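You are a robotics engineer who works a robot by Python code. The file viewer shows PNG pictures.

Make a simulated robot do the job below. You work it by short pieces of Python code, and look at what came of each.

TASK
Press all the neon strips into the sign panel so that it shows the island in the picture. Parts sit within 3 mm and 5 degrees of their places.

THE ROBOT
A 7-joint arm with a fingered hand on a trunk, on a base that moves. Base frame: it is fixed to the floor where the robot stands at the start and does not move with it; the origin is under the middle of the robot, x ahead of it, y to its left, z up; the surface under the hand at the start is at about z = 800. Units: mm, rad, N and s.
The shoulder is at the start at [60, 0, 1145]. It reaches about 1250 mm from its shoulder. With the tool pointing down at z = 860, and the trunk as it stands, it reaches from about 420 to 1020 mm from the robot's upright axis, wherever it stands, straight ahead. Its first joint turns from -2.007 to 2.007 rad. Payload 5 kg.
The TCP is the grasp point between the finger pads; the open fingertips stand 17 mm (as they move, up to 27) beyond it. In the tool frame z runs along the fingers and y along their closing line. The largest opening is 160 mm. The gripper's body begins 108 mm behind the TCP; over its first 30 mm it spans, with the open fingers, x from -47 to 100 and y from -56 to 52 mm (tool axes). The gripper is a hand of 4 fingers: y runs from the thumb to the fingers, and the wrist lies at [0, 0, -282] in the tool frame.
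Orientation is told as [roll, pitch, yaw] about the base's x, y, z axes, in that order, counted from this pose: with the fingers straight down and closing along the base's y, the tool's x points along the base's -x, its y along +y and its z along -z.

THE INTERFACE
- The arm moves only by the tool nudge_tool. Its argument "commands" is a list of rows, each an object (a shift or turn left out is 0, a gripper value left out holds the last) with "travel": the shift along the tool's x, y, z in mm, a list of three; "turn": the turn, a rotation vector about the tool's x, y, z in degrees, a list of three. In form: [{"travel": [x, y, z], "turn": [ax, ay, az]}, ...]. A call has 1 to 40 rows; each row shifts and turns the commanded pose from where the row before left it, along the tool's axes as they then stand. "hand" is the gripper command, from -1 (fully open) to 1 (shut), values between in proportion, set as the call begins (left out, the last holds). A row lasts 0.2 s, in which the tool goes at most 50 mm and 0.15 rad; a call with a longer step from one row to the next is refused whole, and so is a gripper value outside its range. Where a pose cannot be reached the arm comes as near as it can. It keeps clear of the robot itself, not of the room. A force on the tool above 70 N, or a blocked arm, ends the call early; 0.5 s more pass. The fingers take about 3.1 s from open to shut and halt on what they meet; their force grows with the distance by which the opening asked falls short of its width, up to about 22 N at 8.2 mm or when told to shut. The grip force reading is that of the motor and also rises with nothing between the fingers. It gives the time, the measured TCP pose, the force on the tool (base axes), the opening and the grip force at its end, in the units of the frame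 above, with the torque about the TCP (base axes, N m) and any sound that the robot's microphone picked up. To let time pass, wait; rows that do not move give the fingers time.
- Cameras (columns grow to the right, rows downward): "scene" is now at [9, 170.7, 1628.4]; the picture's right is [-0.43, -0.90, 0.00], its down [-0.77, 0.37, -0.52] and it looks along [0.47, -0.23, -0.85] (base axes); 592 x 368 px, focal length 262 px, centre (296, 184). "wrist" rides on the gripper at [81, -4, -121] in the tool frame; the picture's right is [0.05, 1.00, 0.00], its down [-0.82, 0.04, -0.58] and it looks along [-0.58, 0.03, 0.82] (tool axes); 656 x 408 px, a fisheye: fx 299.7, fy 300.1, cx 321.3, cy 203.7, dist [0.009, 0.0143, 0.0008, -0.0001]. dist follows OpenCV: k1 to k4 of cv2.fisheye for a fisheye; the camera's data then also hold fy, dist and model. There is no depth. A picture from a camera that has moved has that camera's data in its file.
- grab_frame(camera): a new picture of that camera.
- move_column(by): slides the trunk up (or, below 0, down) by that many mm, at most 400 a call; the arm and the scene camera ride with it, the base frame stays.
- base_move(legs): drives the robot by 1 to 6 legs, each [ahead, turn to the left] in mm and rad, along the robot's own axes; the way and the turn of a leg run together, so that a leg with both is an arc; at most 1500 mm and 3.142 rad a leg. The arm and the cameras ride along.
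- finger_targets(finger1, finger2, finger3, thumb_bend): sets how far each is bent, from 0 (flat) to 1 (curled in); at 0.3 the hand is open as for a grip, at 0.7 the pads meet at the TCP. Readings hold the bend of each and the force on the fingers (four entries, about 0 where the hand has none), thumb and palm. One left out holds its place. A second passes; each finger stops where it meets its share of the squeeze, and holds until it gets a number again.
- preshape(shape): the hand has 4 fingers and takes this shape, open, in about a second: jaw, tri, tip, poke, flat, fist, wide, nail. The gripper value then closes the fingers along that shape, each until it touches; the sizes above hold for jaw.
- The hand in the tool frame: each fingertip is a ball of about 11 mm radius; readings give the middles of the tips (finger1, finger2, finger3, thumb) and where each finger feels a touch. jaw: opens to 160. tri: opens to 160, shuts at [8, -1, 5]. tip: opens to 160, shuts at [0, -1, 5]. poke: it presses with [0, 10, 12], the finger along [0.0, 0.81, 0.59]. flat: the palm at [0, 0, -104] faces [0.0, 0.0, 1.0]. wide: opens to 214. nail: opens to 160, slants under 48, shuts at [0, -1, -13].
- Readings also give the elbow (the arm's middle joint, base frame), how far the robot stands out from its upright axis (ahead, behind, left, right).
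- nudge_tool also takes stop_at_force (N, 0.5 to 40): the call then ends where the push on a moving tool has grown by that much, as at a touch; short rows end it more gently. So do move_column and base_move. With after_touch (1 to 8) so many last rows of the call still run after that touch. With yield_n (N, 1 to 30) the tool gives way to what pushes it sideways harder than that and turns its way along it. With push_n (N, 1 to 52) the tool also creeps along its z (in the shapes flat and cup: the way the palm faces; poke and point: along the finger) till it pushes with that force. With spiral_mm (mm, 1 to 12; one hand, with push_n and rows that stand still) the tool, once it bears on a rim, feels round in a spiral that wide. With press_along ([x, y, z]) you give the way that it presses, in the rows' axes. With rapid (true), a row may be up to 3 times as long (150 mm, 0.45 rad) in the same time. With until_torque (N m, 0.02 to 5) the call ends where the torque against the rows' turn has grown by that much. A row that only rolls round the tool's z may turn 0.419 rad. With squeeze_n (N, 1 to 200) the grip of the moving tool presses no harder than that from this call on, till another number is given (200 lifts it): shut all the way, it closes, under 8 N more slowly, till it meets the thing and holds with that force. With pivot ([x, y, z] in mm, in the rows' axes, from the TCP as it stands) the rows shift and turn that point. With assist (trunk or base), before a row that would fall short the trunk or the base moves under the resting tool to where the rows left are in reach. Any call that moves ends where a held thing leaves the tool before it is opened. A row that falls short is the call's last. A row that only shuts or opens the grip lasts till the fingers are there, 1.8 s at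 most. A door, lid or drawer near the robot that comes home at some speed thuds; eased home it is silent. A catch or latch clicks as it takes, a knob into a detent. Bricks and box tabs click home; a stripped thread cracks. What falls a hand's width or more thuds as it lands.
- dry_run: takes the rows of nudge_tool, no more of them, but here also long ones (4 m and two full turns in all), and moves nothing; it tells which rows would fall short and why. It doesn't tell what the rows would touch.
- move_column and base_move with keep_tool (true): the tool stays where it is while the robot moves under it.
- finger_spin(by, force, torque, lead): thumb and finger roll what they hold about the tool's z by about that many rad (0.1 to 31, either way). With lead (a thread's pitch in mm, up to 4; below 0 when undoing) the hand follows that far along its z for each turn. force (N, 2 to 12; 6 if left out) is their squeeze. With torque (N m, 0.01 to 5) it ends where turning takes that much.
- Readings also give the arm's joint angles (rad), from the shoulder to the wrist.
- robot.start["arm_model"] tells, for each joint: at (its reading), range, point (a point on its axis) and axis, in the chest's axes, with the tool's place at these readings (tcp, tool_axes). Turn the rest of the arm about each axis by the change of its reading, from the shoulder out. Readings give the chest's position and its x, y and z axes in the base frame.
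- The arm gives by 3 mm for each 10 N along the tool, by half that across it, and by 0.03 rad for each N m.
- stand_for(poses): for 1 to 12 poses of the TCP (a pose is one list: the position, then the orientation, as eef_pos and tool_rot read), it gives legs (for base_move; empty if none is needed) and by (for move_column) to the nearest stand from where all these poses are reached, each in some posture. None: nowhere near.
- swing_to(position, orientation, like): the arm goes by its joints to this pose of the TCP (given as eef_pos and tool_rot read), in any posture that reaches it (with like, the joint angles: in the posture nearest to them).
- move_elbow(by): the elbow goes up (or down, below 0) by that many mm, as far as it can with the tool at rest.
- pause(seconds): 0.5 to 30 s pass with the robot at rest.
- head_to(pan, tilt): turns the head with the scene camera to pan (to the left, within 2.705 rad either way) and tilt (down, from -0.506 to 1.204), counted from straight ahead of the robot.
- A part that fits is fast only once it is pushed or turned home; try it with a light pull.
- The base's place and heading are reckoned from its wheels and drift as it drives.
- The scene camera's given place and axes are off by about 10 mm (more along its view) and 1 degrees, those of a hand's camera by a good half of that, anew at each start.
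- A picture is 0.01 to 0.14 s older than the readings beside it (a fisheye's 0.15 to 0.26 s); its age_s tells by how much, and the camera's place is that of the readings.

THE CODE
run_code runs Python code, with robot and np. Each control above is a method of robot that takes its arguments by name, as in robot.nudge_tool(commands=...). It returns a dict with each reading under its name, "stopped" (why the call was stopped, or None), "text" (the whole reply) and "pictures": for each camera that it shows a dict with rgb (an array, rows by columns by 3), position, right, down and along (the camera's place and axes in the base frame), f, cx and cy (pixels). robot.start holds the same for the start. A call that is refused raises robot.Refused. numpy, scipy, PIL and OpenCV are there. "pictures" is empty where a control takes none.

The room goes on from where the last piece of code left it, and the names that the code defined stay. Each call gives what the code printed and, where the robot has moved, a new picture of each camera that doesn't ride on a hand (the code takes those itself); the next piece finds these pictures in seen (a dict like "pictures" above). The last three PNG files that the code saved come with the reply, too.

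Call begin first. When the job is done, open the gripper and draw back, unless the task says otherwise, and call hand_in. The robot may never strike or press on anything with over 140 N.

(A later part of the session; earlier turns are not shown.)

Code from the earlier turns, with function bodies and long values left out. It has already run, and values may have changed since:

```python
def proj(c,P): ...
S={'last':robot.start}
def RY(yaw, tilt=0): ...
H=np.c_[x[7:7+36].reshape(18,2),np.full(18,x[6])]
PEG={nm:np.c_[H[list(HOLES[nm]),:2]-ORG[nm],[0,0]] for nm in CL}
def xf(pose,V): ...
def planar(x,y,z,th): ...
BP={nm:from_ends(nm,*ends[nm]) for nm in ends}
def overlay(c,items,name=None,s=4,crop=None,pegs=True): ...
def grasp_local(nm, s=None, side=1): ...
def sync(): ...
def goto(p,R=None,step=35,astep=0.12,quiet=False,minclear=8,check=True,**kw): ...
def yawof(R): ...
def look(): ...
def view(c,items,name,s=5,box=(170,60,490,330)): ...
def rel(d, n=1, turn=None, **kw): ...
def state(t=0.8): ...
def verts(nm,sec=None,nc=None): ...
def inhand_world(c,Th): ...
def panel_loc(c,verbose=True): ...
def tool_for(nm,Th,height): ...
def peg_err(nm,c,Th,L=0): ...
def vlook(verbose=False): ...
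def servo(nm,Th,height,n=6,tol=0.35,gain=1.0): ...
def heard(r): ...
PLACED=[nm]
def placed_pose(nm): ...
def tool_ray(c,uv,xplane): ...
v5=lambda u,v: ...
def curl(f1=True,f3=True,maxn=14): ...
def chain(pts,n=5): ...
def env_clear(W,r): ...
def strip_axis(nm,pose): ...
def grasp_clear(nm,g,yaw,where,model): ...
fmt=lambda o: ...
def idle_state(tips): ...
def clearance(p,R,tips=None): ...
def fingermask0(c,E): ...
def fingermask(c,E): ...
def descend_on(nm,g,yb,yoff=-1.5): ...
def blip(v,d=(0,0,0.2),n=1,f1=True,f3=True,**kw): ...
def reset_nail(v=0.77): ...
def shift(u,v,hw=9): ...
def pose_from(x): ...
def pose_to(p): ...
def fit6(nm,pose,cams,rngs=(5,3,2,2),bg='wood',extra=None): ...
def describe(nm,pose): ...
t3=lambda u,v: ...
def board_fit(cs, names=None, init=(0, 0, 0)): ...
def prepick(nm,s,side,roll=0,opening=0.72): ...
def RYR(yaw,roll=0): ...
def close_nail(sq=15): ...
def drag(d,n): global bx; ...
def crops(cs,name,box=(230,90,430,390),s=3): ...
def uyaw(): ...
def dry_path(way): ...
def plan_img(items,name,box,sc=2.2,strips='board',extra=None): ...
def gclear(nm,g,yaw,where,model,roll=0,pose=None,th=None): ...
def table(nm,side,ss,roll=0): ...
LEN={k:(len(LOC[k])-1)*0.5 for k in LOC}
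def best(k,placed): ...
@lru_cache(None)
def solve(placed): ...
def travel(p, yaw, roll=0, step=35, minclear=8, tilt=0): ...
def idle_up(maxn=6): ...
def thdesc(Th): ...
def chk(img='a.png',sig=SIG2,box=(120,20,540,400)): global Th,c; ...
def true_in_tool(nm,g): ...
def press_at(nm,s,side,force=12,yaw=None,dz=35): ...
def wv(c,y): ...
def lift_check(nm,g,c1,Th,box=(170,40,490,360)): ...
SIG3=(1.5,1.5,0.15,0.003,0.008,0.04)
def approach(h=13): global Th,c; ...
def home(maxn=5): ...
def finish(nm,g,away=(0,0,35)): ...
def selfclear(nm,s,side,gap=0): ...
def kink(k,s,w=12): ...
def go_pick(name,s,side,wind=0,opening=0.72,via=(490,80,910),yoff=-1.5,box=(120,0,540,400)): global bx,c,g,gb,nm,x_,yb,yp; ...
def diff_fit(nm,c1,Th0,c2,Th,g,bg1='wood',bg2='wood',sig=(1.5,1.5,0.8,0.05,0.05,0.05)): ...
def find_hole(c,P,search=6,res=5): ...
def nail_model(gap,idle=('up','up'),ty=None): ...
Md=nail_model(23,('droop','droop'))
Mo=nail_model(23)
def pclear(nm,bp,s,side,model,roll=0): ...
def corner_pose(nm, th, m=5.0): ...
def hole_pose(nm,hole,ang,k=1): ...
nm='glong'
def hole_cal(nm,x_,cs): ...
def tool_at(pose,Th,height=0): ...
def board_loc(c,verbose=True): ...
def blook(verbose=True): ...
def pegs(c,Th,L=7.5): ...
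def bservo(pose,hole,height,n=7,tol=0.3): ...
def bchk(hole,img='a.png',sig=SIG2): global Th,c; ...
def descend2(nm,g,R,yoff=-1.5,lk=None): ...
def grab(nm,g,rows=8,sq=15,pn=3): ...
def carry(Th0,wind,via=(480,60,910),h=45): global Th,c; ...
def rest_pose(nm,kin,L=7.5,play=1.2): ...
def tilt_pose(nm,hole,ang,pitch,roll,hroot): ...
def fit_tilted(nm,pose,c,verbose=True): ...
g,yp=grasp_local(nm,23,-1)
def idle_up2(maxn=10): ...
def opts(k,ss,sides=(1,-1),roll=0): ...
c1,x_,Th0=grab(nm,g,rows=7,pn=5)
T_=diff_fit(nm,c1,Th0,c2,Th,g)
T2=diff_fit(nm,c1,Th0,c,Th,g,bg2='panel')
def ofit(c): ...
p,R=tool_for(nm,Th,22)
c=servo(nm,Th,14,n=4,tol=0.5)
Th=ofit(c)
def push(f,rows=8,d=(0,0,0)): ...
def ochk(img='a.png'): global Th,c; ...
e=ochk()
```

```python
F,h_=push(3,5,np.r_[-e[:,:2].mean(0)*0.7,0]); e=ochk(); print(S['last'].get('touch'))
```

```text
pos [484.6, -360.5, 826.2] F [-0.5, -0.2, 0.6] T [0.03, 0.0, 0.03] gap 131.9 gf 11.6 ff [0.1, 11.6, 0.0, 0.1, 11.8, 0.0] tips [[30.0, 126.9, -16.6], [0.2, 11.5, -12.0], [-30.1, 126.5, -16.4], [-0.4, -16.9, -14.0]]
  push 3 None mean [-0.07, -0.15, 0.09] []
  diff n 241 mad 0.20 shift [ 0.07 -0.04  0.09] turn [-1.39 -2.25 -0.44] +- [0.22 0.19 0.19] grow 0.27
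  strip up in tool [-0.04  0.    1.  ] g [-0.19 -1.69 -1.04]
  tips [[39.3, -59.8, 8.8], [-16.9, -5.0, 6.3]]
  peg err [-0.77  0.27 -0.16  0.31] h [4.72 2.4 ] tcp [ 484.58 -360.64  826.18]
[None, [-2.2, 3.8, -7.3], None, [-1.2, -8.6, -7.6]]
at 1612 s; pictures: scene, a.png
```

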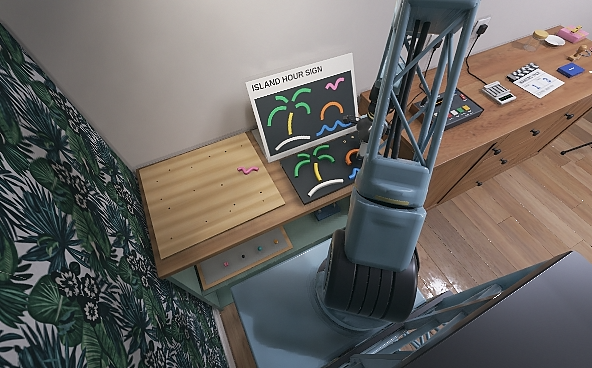

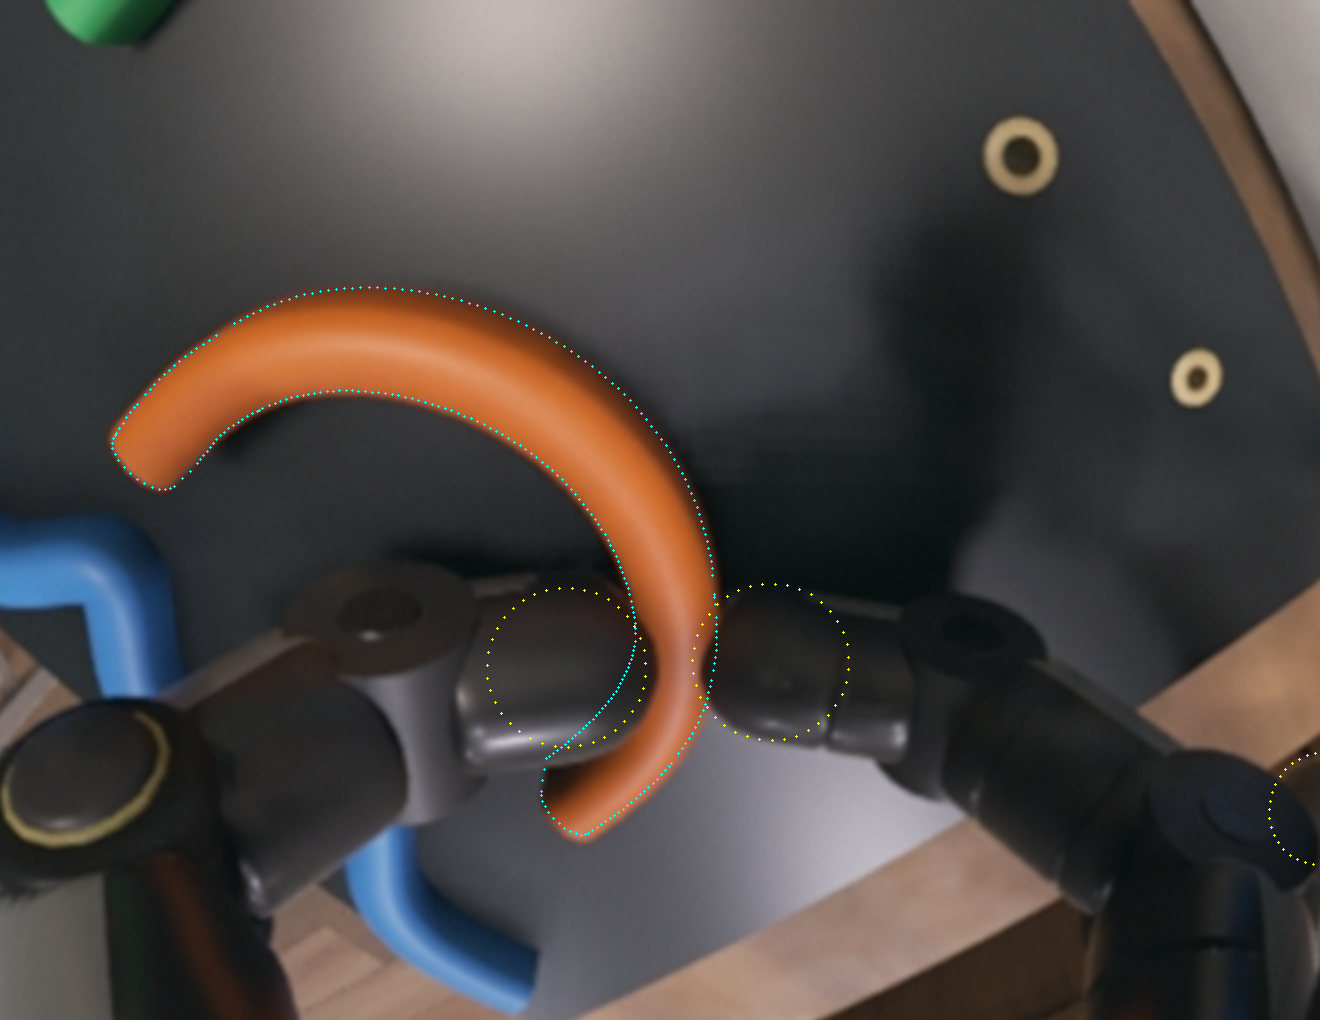

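```python
sync(); r=rel([0,0.3,0],4,turn=[-2.2,-0.3,0.4]); r=state(0.6); e=ochk(None)
F,h_=push(4,7); e=ochk()
```

```text
pos [485.2, -360.7, 827.7] F [-1.6, -1.1, -0.3] T [-0.02, 0.04, 0.04] gap 131.9 gf 12.4 ff [0.1, 12.0, 0.1, 0.1, 11.9, 0.0] tips [[30.0, 126.9, -16.6], [0.2, 11.5, -12.0], [-30.1, 126.5, -16.4], [-0.4, -16.9, -14.0]]
  diff n 243 mad 0.23 shift [ 0.18 -0.08  0.22] turn [-2.03 -3.11 -0.78] +- [0.25 0.21 0.2 ] grow 0.19
  strip up in tool [-0.06  0.02  1.  ] g [-0.2  -1.64 -0.91]
  tips [[38.7, -59.9, 10.2], [-17.1, -4.8, 6.2]]
  peg err [-1.34  0.15 -0.08  0.18] h [1.45 3.33] tcp [ 484.53 -360.22  826.81]
  pos [486.2, -360.3, 823.8] F [0.2, -0.7, 3.7] T [-0.01, 0.06, 0.04] gap 131.8 gf 13.5 ff [0.0, 13.0, 0.0, 0.0, 13.3, 0.0] tips [[30.0, 126.9, -16.6], [0.2, 11.5, -12.0], [-30.1, 126.5, -16.4], [0.2, -16.9, -15.1]]
  push 4 None mean [0.14, -0.67, 3.52] ['heard: snap']
  diff n 235 mad 0.21 shift [0.18 0.18 0.03] turn [-0.77 -2.98 -0.7 ] +- [0.17 0.17 0.19] grow 0.09
  strip up in tool [-0.05 -0.01  1.  ] g [-0.19 -1.56 -1.11]
  tips [[38.9, -59.9, 8.6], [-17.0, -4.9, 6.0]]
  peg err [-1.4   0.12 -0.36  0.13] h [-0.94 -0.5 ] tcp [ 484.32 -360.41  822.77]
at 1618 s; pictures: scene, a.png
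```

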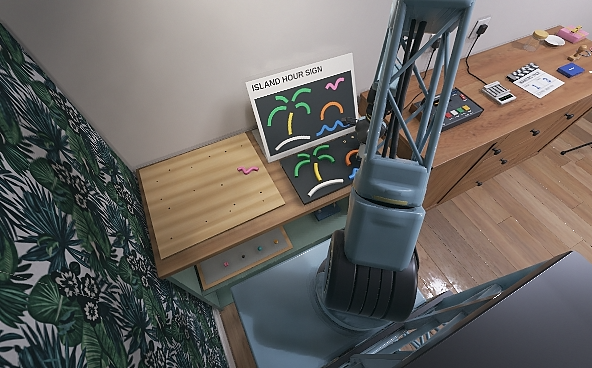

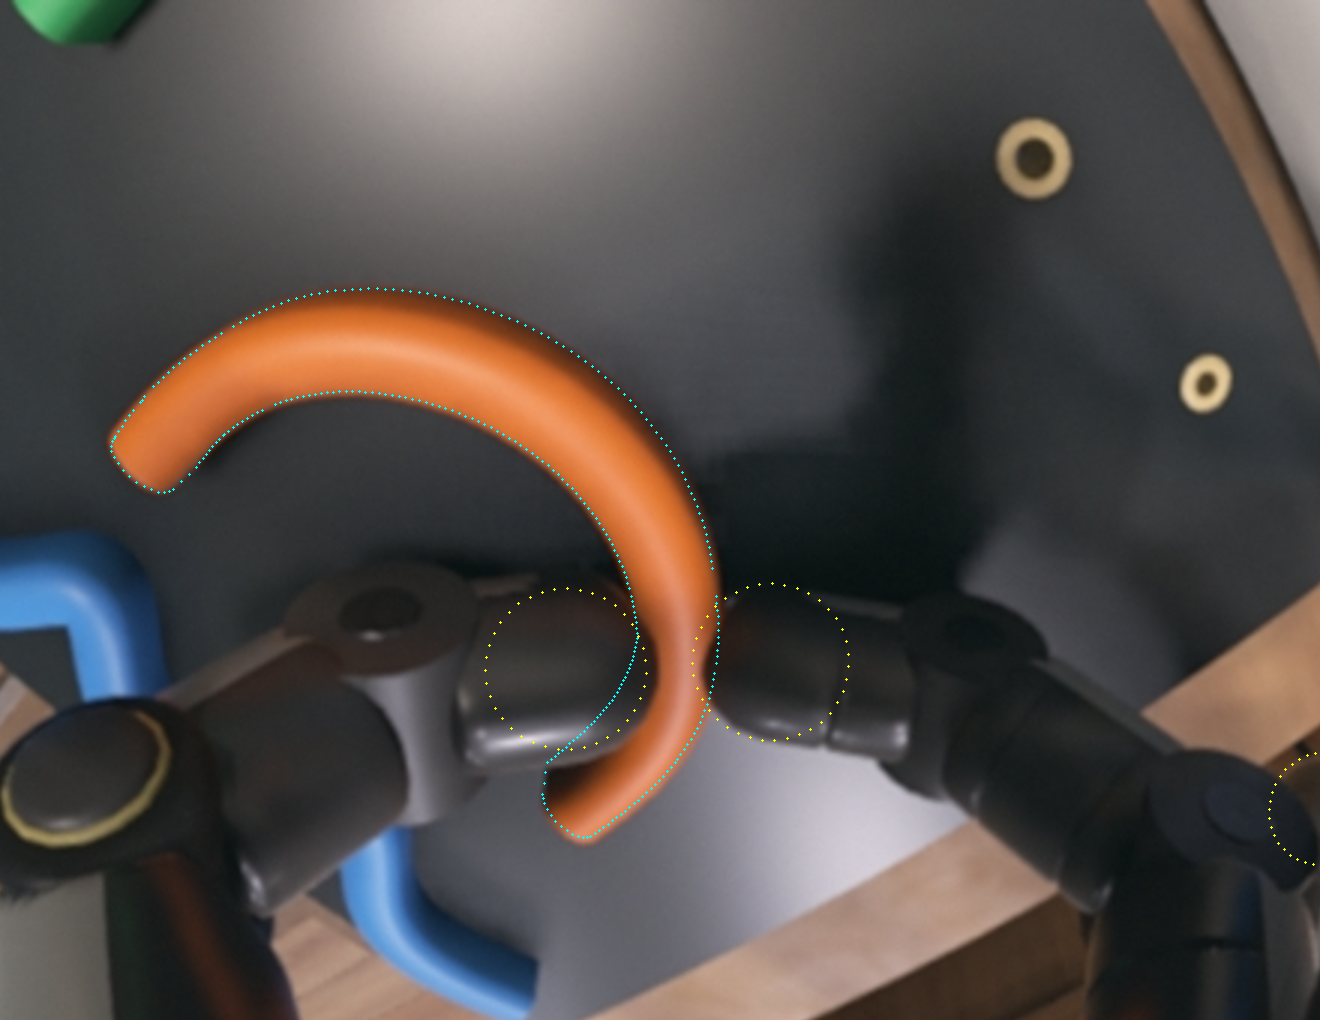

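```python
finish(nm,g,away=(-15,10,50))
for s in (58,60,62,64,66,68,70):
    g_,y_=grasp_local('pink',s,-1); o,p_,y=pclear('pink',BP['pink'],s,-1,Md); b=gclear('pink',g_,y_,'panel',Mo,-1.5)
    print(s,'yp %.0f yb %.0f kink %.0f'%(y_,y,kink('pink',s)),np.round(selfclear('pink',s,-1),1),np.round(selfclear('pink',s,-1,gap=8),1),'PICK',{j:int(v) for j,v in o.items() if v<15},'PLACE',{j:int(v) for j,v in b.items() if v<25})
```

```text
pos [485.5, -359.6, 821.6] F [0.1, 1.8, 9.8] T [0.03, 0.06, -0.02] gap 131.9 gf 16.5 ff [0.0, 15.5, 0.1, 0.0, 17.2, 0.1] tips [[30.0, 126.9, -16.6], [0.4, 12.0, -12.5], [-30.1, 126.5, -16.4], [0.2, -16.9, -15.1]]
  push 11 None mean [-0.79, 0.98, 10.08] []
   pull [2.23, -0.52, 5.95] []   pull [1.91, -0.35, 5.97] []   pull [2.38, -0.84, 3.03] []   pull [1.6, -2.88, 1.08] []   pull [2.47, -1.36, -1.31] []   pull [0.63, -0.31, -3.69] []
  strip in tool [-0.14 -0.97 -1.05]
  pos [485.5, -361.1, 822.8] F [0.3, 0.0, 0.6] T [0.02, 0.03, -0.03] gap 23.2 gf 0.0 ff [0.1, 0.0, 0.1, 0.1, 0.0, 0.0] tips [[29.9, 125.5, -15.9], [0.3, 22.2, -12.3], [-30.5, 125.2, -15.2], [-0.5, -25.1, -14.0]]
  rings [16, 17] rms 0.04 corr [ 0.09 -0.24  0.02] [-0.   -0.    0.01]
gsmall not seen
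white offset [-0.9   1.32] dz 0.00 turn 0.15 n [102]
yellow not seen
blue offset [-0.95  0.3 ] dz 0.00 turn -0.11 n [252]
glong not seen
gmid not seen
gcurl not seen
orange offset [-0.44 -0.27] dz 0.00 turn -0.11 n [321]
58 yp 148 yb 114 kink -2 [ 0.  -4.3] [  0.  -12.7] PICK {} PLACE {'card': 24}
60 yp 147 yb 112 kink -4 [ 0.  -2.5] [  0.  -10.7] PICK {} PLACE {'card': 23}
62 yp 145 yb 111 kink -7 [ 0.  -0.3] [-0.4 -8.4] PICK {} PLACE {'card': 22}
64 yp 142 yb 108 kink -10 [0. 0.] [-1.3 -5.6] PICK {} PLACE {'card': 19}
66 yp 138 yb 104 kink -14 [0. 0.] [-1.9 -2.4] PICK {} PLACE {'card': 15}
68 yp 133 yb 99 kink -18 [-0.  0.] [-2.  0.] PICK {} PLACE {'card': 11}
70 yp 126 yb 92 kink -21 [-0.  0.] [-1.6  0. ] PICK {} PLACE {'card': 6}
at 1634 s; pictures: scene, a.png
```

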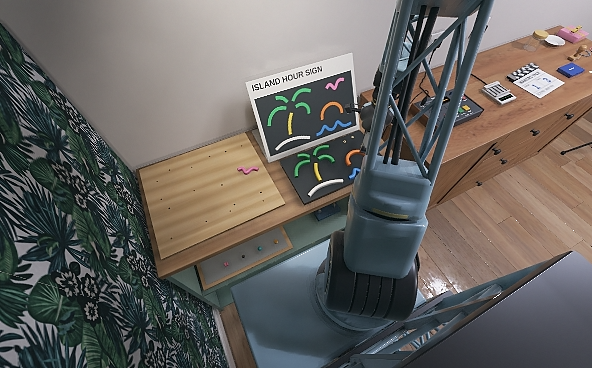

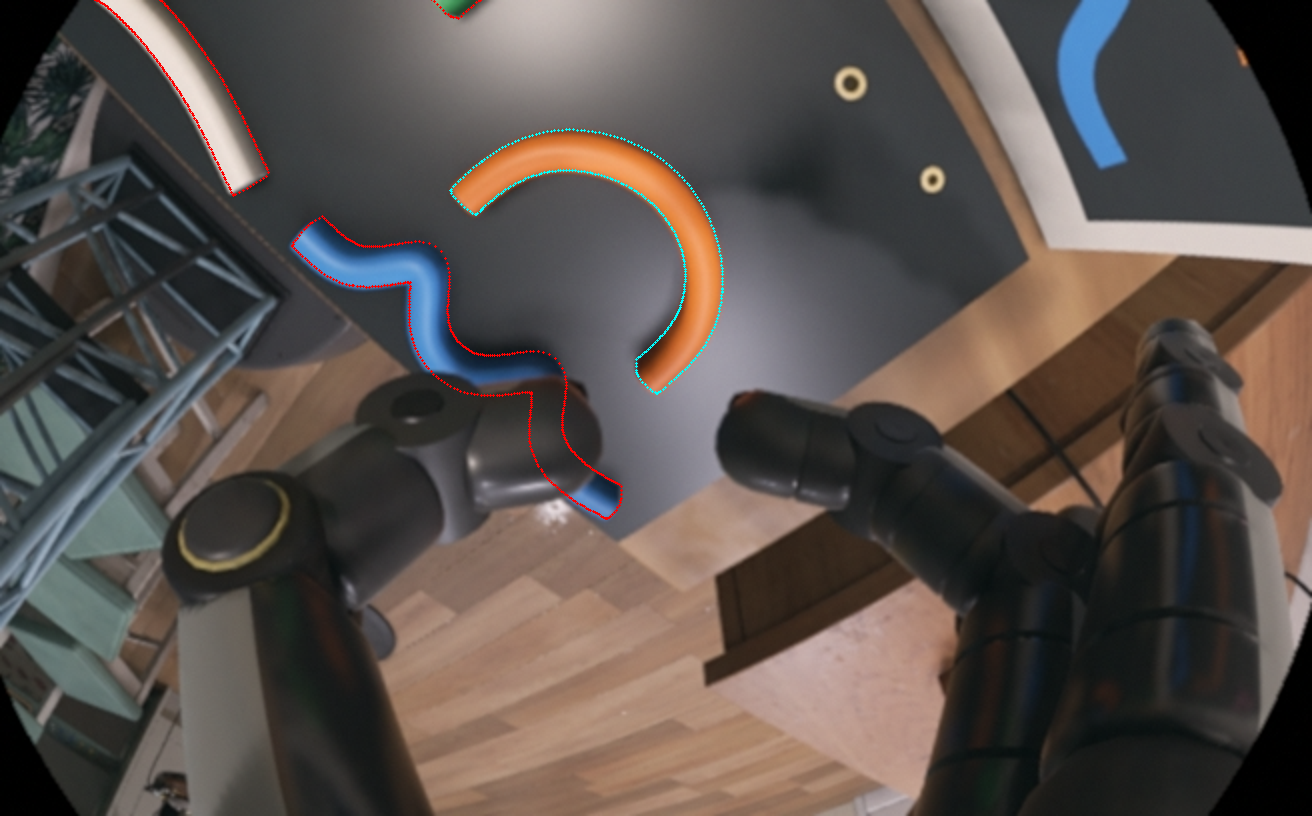

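```python
def absclear(nm,s,side,gap):
    g_,yp_=grasp_local(nm,s,side); R=RY(yp_); p=np.r_[g_,0]-R@np.array([0,-1.5,-1.5])
    V=verts(nm); idx=np.linspace(0,LEN[nm],V.shape[0]); far=np.abs(idx-s)>9; A=V[far].reshape(-1,3); out=[]
    for ch in ([(0,11.5+gap*1.2,-12,10.5),(0,38+gap,-17.5,10.5)],[(0,-16.5-gap*0.9,-14,12.5),(0,-40-gap,-19.2,12.5)]):
        M=np.array(chain(ch)); W=M[:,:3]@R.T+p; out.append((np.linalg.norm(W[:,None]-A[None],axis=2)-M[:,3:]).min())
    return np.round(out,1)
for s in (62,64,66,67,68,70): print(s,'closed',absclear('pink',s,-1,0),'open',absclear('pink',s,-1,8))
g_,y_=grasp_local('pink',67,-1)
plan_img([(xf(planar(*BP['pink']),np.r_[g_,0]),y_+BP['pink'][3],Mo)],'a.png',(440,720,-80,140),sc=4)
```

```text
62 closed [-0.7 -2.8] open [ 5.1 -3.4]
64 closed [-1.3 -0.1] open [ 4.2 -0.6]
66 closed [-1.9  2.7] open [3.8 2.8]
67 closed [-2.1  3.6] open [3.7 4.6]
68 closed [-2.3  3.9] open [3.8 6.6]
70 closed [-2.4  4.7] open [ 4.3 10.3]
at 1634 s; pictures: a.png
```

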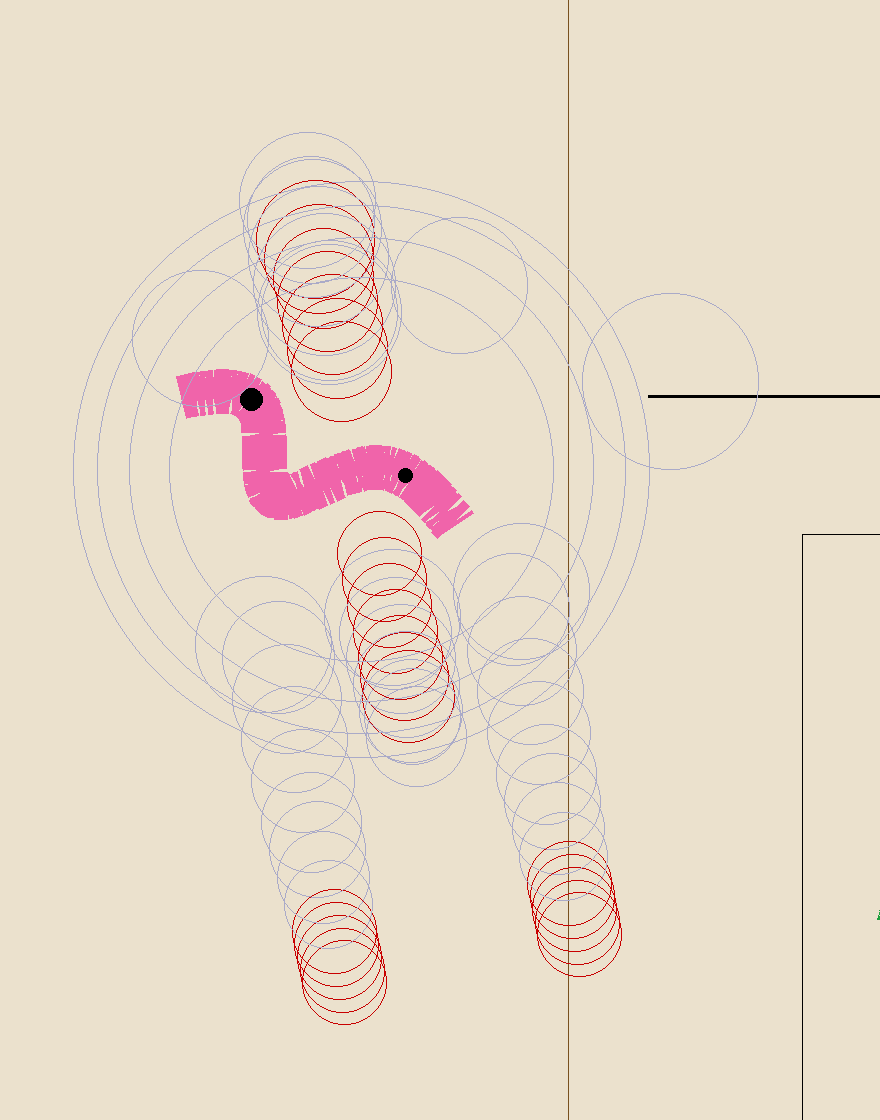

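```python
go_pick('pink',67.5,-1,via=(490,40,915))
```

```text
pink grasp [602.85  49.02 812.  ] yawp 134.6 yawb 100.2 pick {} place {}
at [487.7, 38.8, 910.6] uyaw -133.7 q [-0.265, 0.351, -0.19, 2.391, 0.145, 0.412, 0.716] None
at [487.6, 38.8, 913.4] uyaw 100.8 q [0.649, 0.48, 0.845, 2.391, -0.738, 0.545, -2.531] None
at [599.5, 49.4, 881.7] uyaw 100.7 q [0.524, 0.682, 0.757, 2.122, -0.794, 0.654, -2.534] None
  board shift [-3.41  1.5   0.52] mad 0.24 {'pink': 171}
pink grasp [602.19  49.3  812.  ] yawp 134.6 yawb 100.8 pick {} place {}
  pose [610.    58.22 812.   -33.62] grasp point in tool [ 0.54 -2.79 70.1 ]
  pose [609.63  59.25 812.   -33.1 ] grasp point in tool [ 0.86 -0.61 32.71]
  pose [610.48  58.23 812.   -33.59] grasp point in tool [-0.58 -0.98 11.65]
  pose [610.5   58.29 812.   -33.5 ] grasp point in tool [-0.57 -1.01 11.75]
  pos [602.5, 49.6, 815.3] F [-0.3, -0.4, 0.8] T [0.01, -0.01, 0.01] gap 22.2 gf 0.0 ff [0.1, 0.0, 0.1, 0.0, 0.0, 0.0] tips [[30.0, 125.3, -15.3], [0.2, 22.2, -12.5], [-30.3, 123.9, -13.7], [-0.1, -24.3, -14.4]]
  pose [610.71  58.65 812.   -34.12] grasp point in tool [-0.49 -1.08  3.34]
  pos [601.8, 48.2, 810.6] F [-0.4, 0.6, 1.3] T [0.0, -0.01, -0.01] gap 23.0 gf 0.1 ff [0.0, 0.9, 0.1, 0.1, 0.9, 0.0] tips [[30.0, 125.3, -15.3], [0.2, 21.7, -11.9], [-30.3, 123.9, -13.7], [-0.1, -24.3, -14.4]]
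[None, [-1.4, 21.5, -1.6], None, [-0.7, -24.4, -2.1]]
  pose [610.32  59.91 812.   -34.54] grasp point in tool [-1.87 -1.18 -1.23]
[692.0, 310.0, 350.0, 350.0]
at 1664 s; pictures: scene, a.png
```

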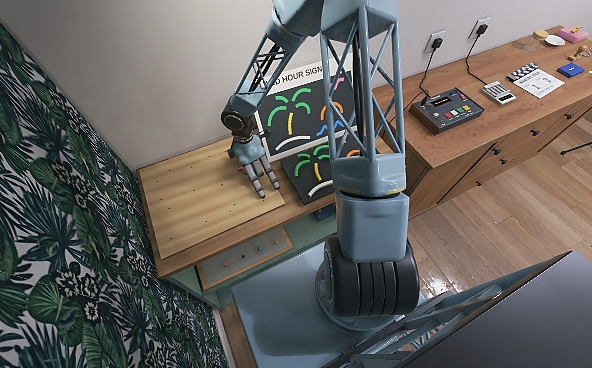

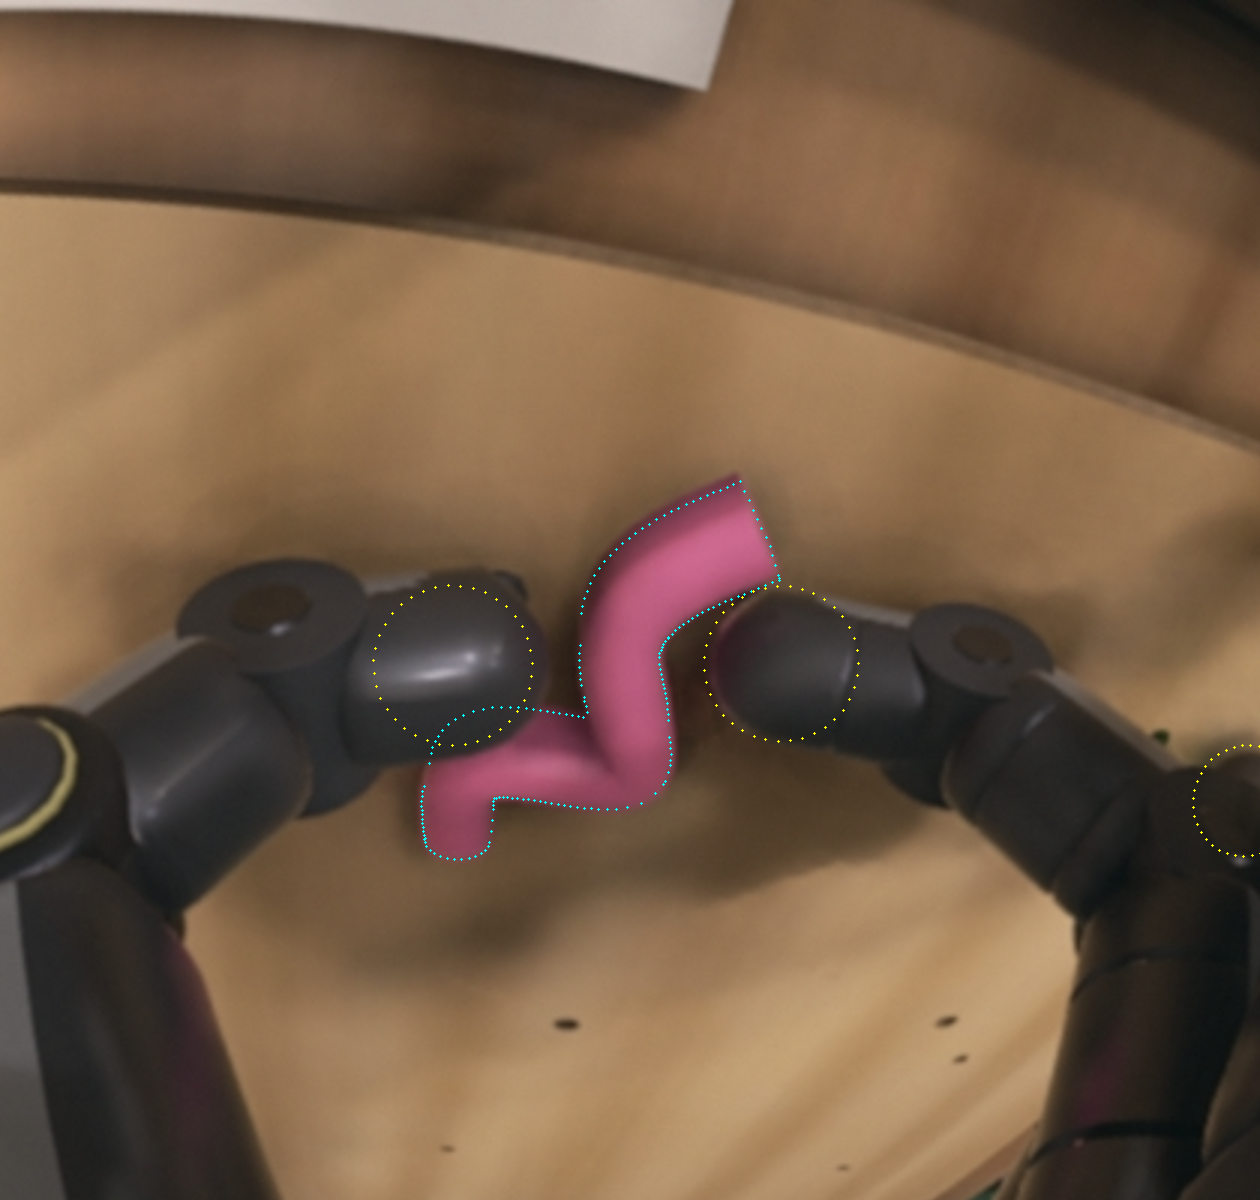

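```python
c0=c; x0_=x_.copy()
c1,x_,Th0=grab(nm,g,rows=7,pn=5); print(S['last'].get('touch'))
Th=lift_check(nm,g,c1,Th0,box=(190,100,470,340))
c2=S['c']; T_=diff_fit(nm,c1,Th0,c2,Th,g,sig=(1.5,1.5,0.2,0.05,0.05,0.05)); thdesc(T_)
print('tips',xf(Th0,PEG[nm]-[0,0,8]).round(1).tolist(),xf(T_,PEG[nm]-[0,0,8]).round(1).tolist())
```

```text
closed: gap 6.5 ff [3.6, 10.2, 4.1, 0.0, 12.0, 0.1] tips [[30.0, 113.5, -6.4], [0.3, 11.8, -11.8], [-30.0, 114.2, -6.9], [0.4, -16.9, -14.5]] F [-1.5, 0.0, 6.8] None
  pose [609.91  60.11 812.   -32.66] grasp point in tool [-1.67 -3.08 -0.64]
[[30.2, 111.7, 2.6], [4.0, 4.9, -6.2], [-30.2, 114.5, 2.4], [0.9, -8.8, -8.9]]
None [-0.3, -0.1, -0.5] [0.0, 10.5, 0.0, 0.0, 10.3, 0.1]
idle 5 [0.0, 0.74, 0.03, 0.87] [[30.1, 127.5, -17.7], [0.3, 11.8, -11.8], [-29.7, 121.7, -12.2], [0.4, -16.9, -14.5]] [0.1, 10.5, 0.1, 0.0, 10.3, 0.1] 10.6
  in hand: n 106 mad 0.36 shift [ 0.77  0.88 -0.02] turn [ 0.03  0.21 -0.12] grow 0.49
  strip up in tool [ 0.   -0.03  1.  ] g [-0.87 -2.21 -0.66]
  diff n 93 mad 0.17 shift [ 0.31  0.16 -0.05] turn [ 0.32  0.89 -0.78] +- [0.43 0.36 0.14] grow 0.04
  strip up in tool [ 0.01 -0.03  1.  ] g [-1.24 -2.97 -0.68]
tips [[-26.8, -24.7, 6.8], [8.4, 0.0, 7.5]] [[-26.5, -24.2, 7.0], [9.0, -0.1, 7.3]]
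at 1676 s; pictures: scene, a.png, b.png
```

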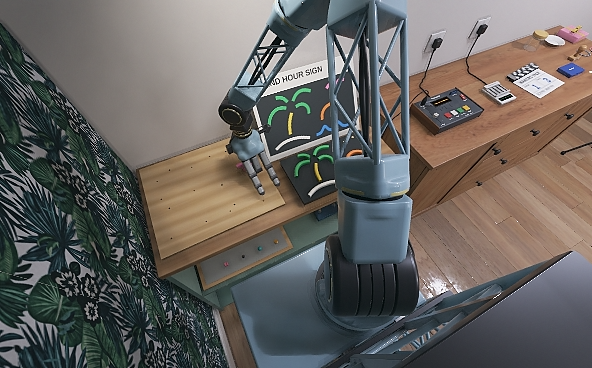

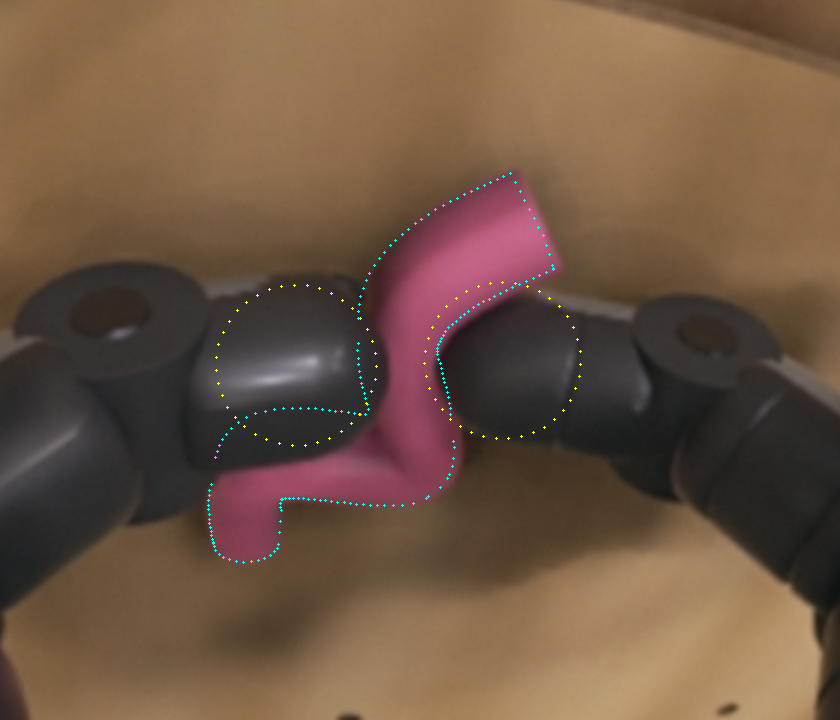

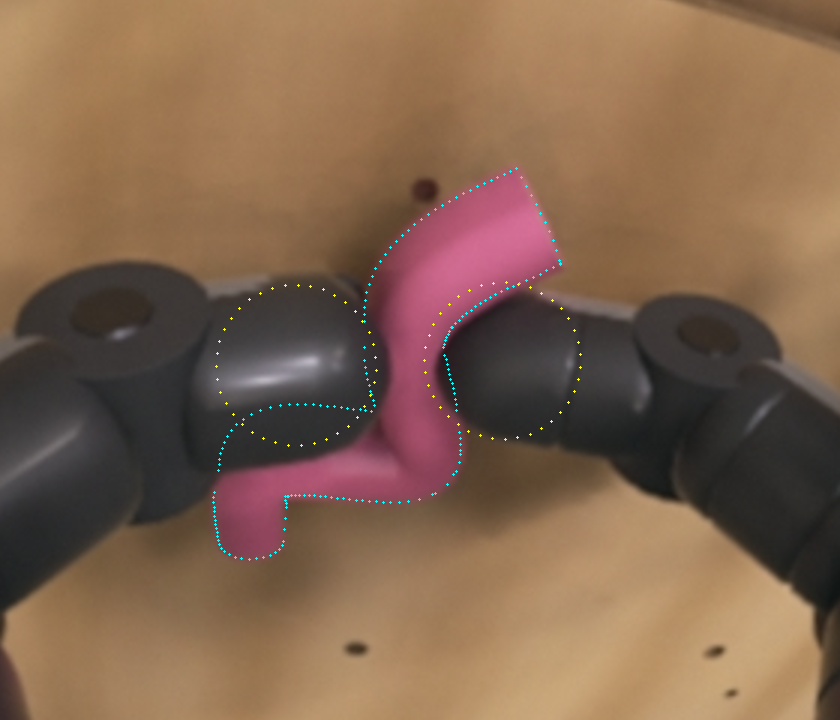

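```python
Pw=inhand_world(c1,Th); f=find_hole(c2,xf(Pw,PEG[nm][1]),search=3); print('small hole - model peg',None if f is None else c1['R'].T@np.r_[f[:2]-xf(Pw,PEG[nm][1])[:2],0])
carry(Th,-360,via=(490,20,910),h=50)
view(c,[(nm,inhand_world(c,Th))]+[(k,placed_pose(k)) for k in ('orange','blue','gcurl','gmid')],'a.png',s=2,box=(0,0,656,408))
```

```text
small hole - model peg [-0.33 -1.12 -0.03]
[ 561.93 -372.49  873.94] -227.21984025875452 [-0.02 -0.02 -1.  ] {'left': np.float64(752.8199566828282), 'back': np.float64(164.91741826136308), 'card': np.float64(14.942573643761285)}
at [488.7, 18.9, 912.6] uyaw 100.1 q [0.689, 0.478, 0.834, 2.395, -0.742, 0.534, -2.564] None
at [489.5, 17.5, 910.0] uyaw -227.2 q [-0.588, 0.415, -0.616, 2.395, 0.557, 0.464, 1.901] None
at [519.1, -376.3, 905.1] uyaw -226.9 q [0.223, 0.642, -0.585, 1.988, 0.56, 0.681, 1.223] None
t 1695.0 pos [562.7, -374.2, 873.4] rot [0.02, -0.006, 2.322] F [-0.3, -0.2, -0.6] T [0.0, -0.01, 0.0] gap 131.6 gf 9.4 stop None {}
  rings [17] rms 0.01 corr [-0.35  0.39  0.22] [ 0.  0. -0.]
  in hand: n 93 mad 0.29 shift [ 0.55 -0.18 -0.04] turn [ 0.02 -0.16  0.2 ] grow 0.39
  strip up in tool [-0.   -0.03  1.  ] g [-0.34 -2.39 -0.69]
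[0.197, 0.735, -0.567, 1.902, 0.576, 0.679, 1.283] [[30.1, 127.5, -17.7], [0.3, 11.8, -11.8], [-29.7, 121.7, -12.2], [0.4, -16.9, -14.5]]
at 1695 s; pictures: scene, a.png
```

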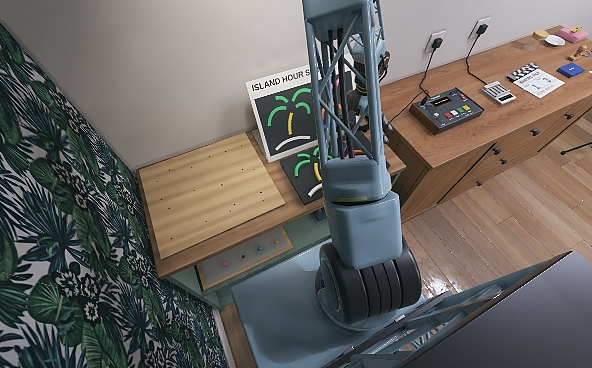

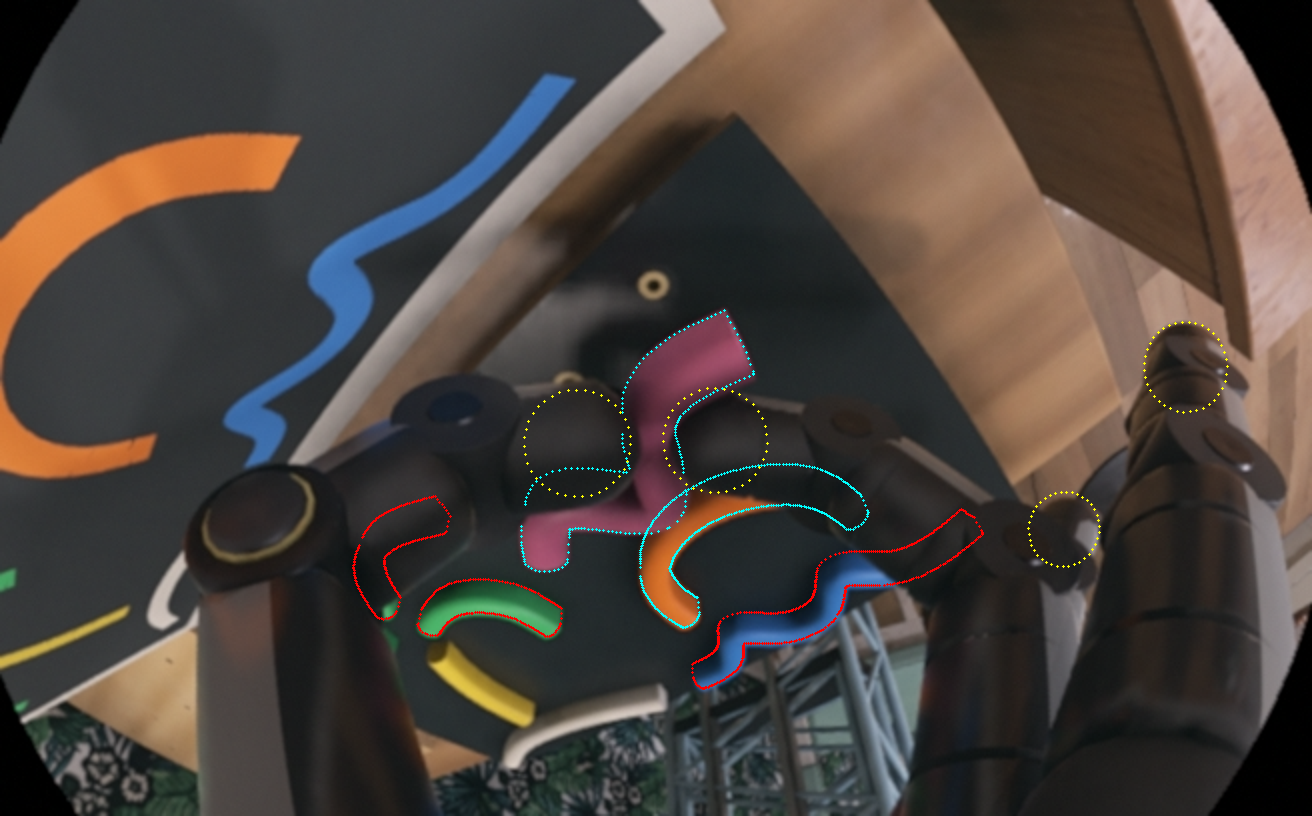

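```python
print(nm, g)
print(state())
```

```text
pink [ -1.51 -11.65]
  pos [562.7, -374.4, 873.2] F [0.1, 0.6, -0.4] T [0.01, 0.01, -0.01] gap 131.6 gf 9.6 ff [0.0, 9.6, 0.0, 0.1, 9.6, 0.0] tips [[30.1, 127.5, -17.7], [0.3, 11.8, -11.8], [-29.7, 121.7, -12.2], [0.4, -16.9, -14.5]]
{'stopped': None, 'text': 'clock: 1696.3\neef_pos: [562.7, -374.4, 873.2]\ntool_rot: [0.02, -0.004, 2.322]\ncontact_force: [0.1, 0.6, -0.4]\nmean force: [-0.08, -0.38, -0.47]\ntorque: [0.01, 0.01, -0.01]\nfinger_gap: 131.6\nfinger_force: 9.6\nshape: fingers\nbend: [0.0, 0.74, 0.03, 0.87]\nfinger forces: [0.0, 9.6, 0.0, 0.1, 9.6, 0.0]\nfingertips: [[30.1, 127.5, -17.7], [0.3, 11.8, -11.8], [-29.7, 121.7, -12.2], [0.4, -16.9, -14.5]]\ntouch: [-, [0.4, 3.6, -6.1], -, [2.6, -7.3, -9.1]]\njoint angles: [0.197, 0.735, -0.567, 1.902, 0.576, 0.679, 1.283]\nelbow: [411.3, -94.6, 1493.3]\ntrunk travel left (down, up): [-500.0, 490.0]\nrobot x, y, heading: [-0.7, 2.5, -0.002]\nstands out: [649.0, 310.0, 350.0, 500.0]\nchest position: [0.2, -0.5, 1144.6]\nchest axes: [[1.0, 0.0, -0.0001], [0.0, 1.0, 0.0001], [0.0001, -0.0001, 1.0]]\nhead pan, tilt: [-0.443, 1.019]', 'clock': 1696.3, 'eef_pos': [562.7, -374.4, 873.2], 'tool_rot': [0.02, -0.004, 2.322], 'contact_force': [0.1, 0.6, -0.4], 'mean force': [-0.08, -0.38, -0.47], 'torque': [0.01, 0.01, -0.01], 'finger_gap': 131.6, 'finger_force': 9.6, 'shape': 'fingers', 'bend': [0.0, 0.74, 0.03, 0.87], 'finger forces': [0.0, 9.6, 0.0, 0.1, 9.6, 0.0], 'fingertips': [[30.1, 127.5, -17.7], [0.3, 11.8, -11.8], [-29.7, 121.7, -12.2], [0.4, -16.9, -14.5]], 'touch': [None, [0.4, 3.6, -6.1], None, [2.6, -7.3, -9.1]], 'joint angles': [0.197, 0.735, -0.567, 1.902, 0.576, 0.679, 1.283], 'elbow': [411.3, -94.6, 1493.3], 'trunk travel left (down, up)': [-500.0, 490.0], 'robot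 x, y, heading': [-0.7, 2.5, -0.002], 'stands out': [649.0, 310.0, 350.0, 500.0], 'chest position': [0.2, -0.5, 1144.6], 'chest axes': [[1.0, 0.0, -0.0001], [0.0, 1.0, 0.0001], [0.0001, -0.0001, 1.0]], 'head pan, tilt': [-0.443, 1.019], 'pictures': {}}
at 1696 s; pictures: scene
```

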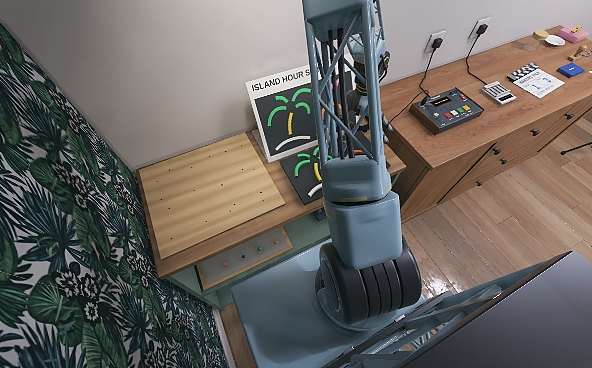

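```python
approach()
e=chk(sig=SIG3)
```

```text
no rings
  in hand: n 100 mad 0.29 shift [ 0.04  0.01 -0.04] turn [0.01 0.04 0.05] grow 0.46
  strip up in tool [ 0.   -0.03  1.  ] g [-0.3  -2.38 -0.73]
no rings
  servo 0 peg err [-1.33 -0.97 -1.31 -0.97] h 23.5 ang [0.02 0.12 0.03]
no rings
  servo 1 peg err [-0.13  0.92 -0.1   0.93] h 10.8 ang [0.06 0.09 0.04]
no rings
  servo 2 peg err [-1.43 -0.09 -1.42 -0.09] h 13.0 ang [0.02 0.14 0.01]
no rings
  servo 3 peg err [ 2.09 -0.33  2.07 -0.33] h 13.6 ang [ 0.05  0.13 -0.03]
no rings
  servo 4 peg err [0.34 0.03 0.3  0.02] h 12.9 ang [-0.17 -0.31 -0.05]
[0.22, 0.782, -0.525, 1.913, 0.616, 0.609, 1.257] [[30.1, 127.5, -17.7], [0.3, 11.8, -11.8], [-29.7, 121.7, -12.2], [0.4, -16.9, -14.5]]
no rings
  in hand: n 100 mad 0.38 shift [-0.13 -0.   -0.02] turn [0.01 0.53 0.03] grow 0.67
  strip up in tool [ 0.01 -0.03  1.  ] g [-0.35 -2.38 -0.75]
  peg err [0.36 0.01 0.31 0.01] h [12.57 13.05] tcp [ 561.69 -372.15  836.76]
at 1703 s; pictures: scene, a.png
```

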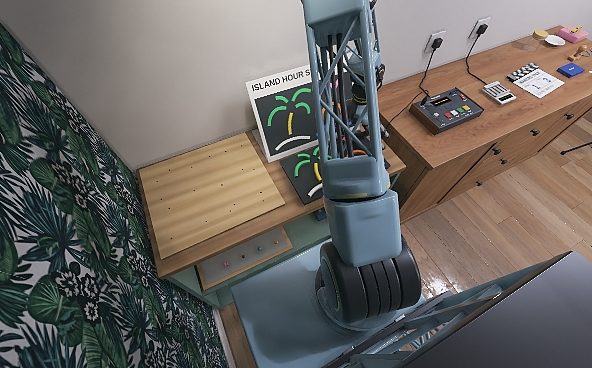

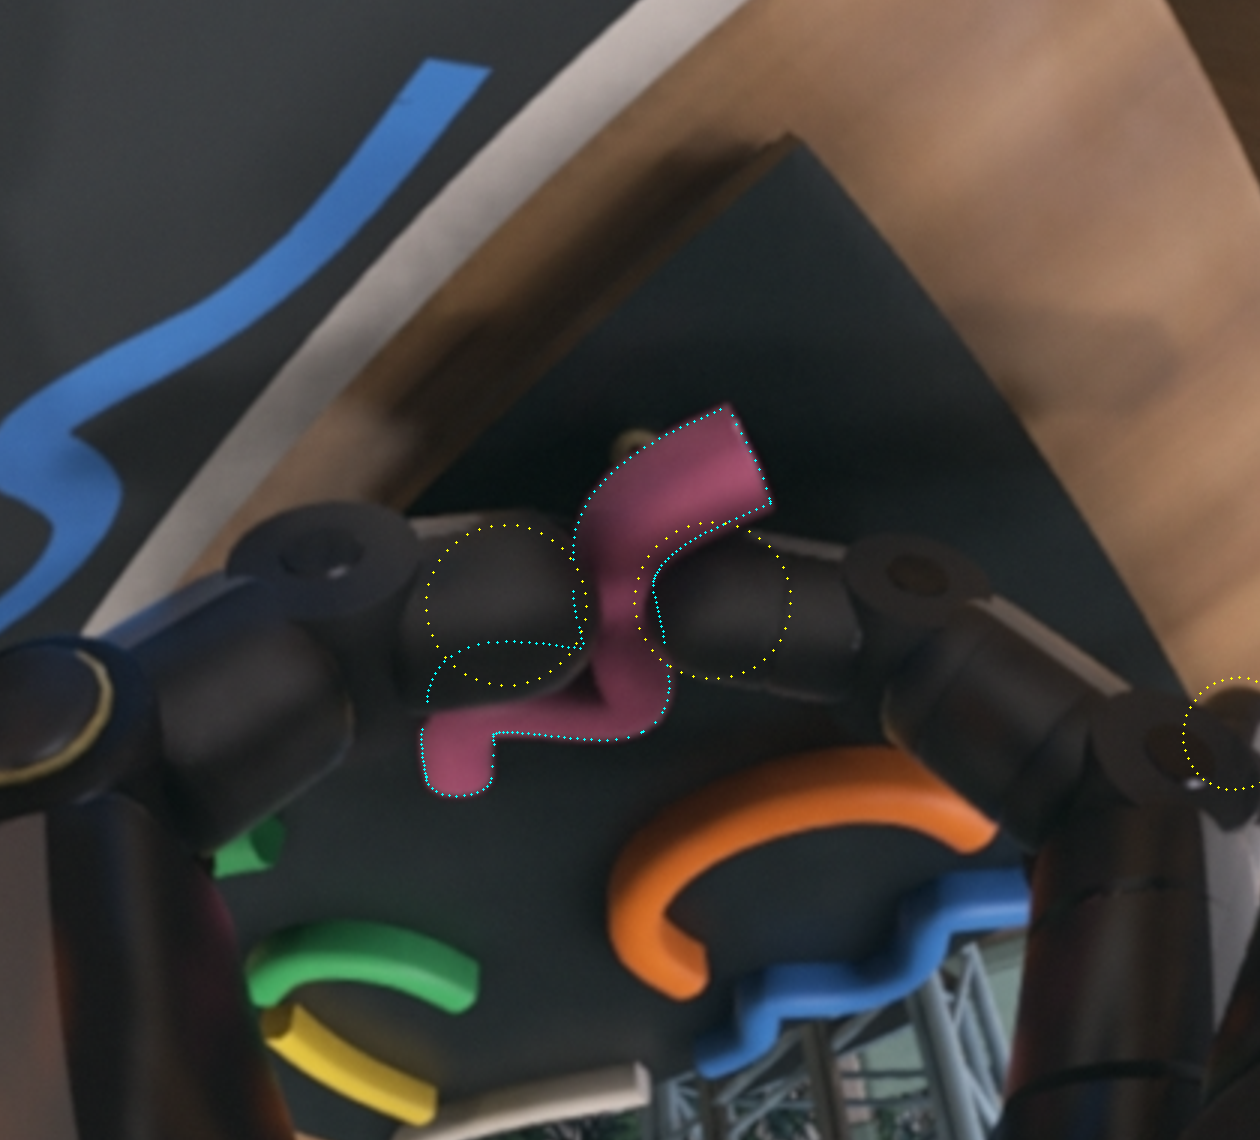

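```python
from PIL import Image, ImageDraw
def ringcrop(c,j,name,half=28,s=16,gain=2.2):
    u=proj(c,H[j][None])[0]
    x0,y0=int(u[0])-half,int(u[1])-half
    A=np.clip(c['rgb'].astype(float)*gain,0,255).astype(np.uint8)
    I=Image.fromarray(A).crop((x0,y0,x0+2*half,y0+2*half)).resize((2*half*s,2*half*s),Image.BICUBIC)
    D=ImageDraw.Draw(I)
    t=np.linspace(0,2*np.pi,40)
    for rad,col in ((3.5,'red'),(1.7,'yellow')):
        for q in proj(c,H[j]+rad*np.c_[np.cos(t),np.sin(t),0*t]):
            X,Y=(q[0]+0.5-x0)*s,(q[1]+0.5-y0)*s; D.ellipse([X-2,Y-2,X+2,Y+2],fill=col)
    I.save(name)
ringcrop(c,17,'b.png')
overlay(c,[(k,placed_pose(k)) for k in PLACED],'c.png',s=3)
```

```text
at 1703 s; pictures: b.png, c.png
```

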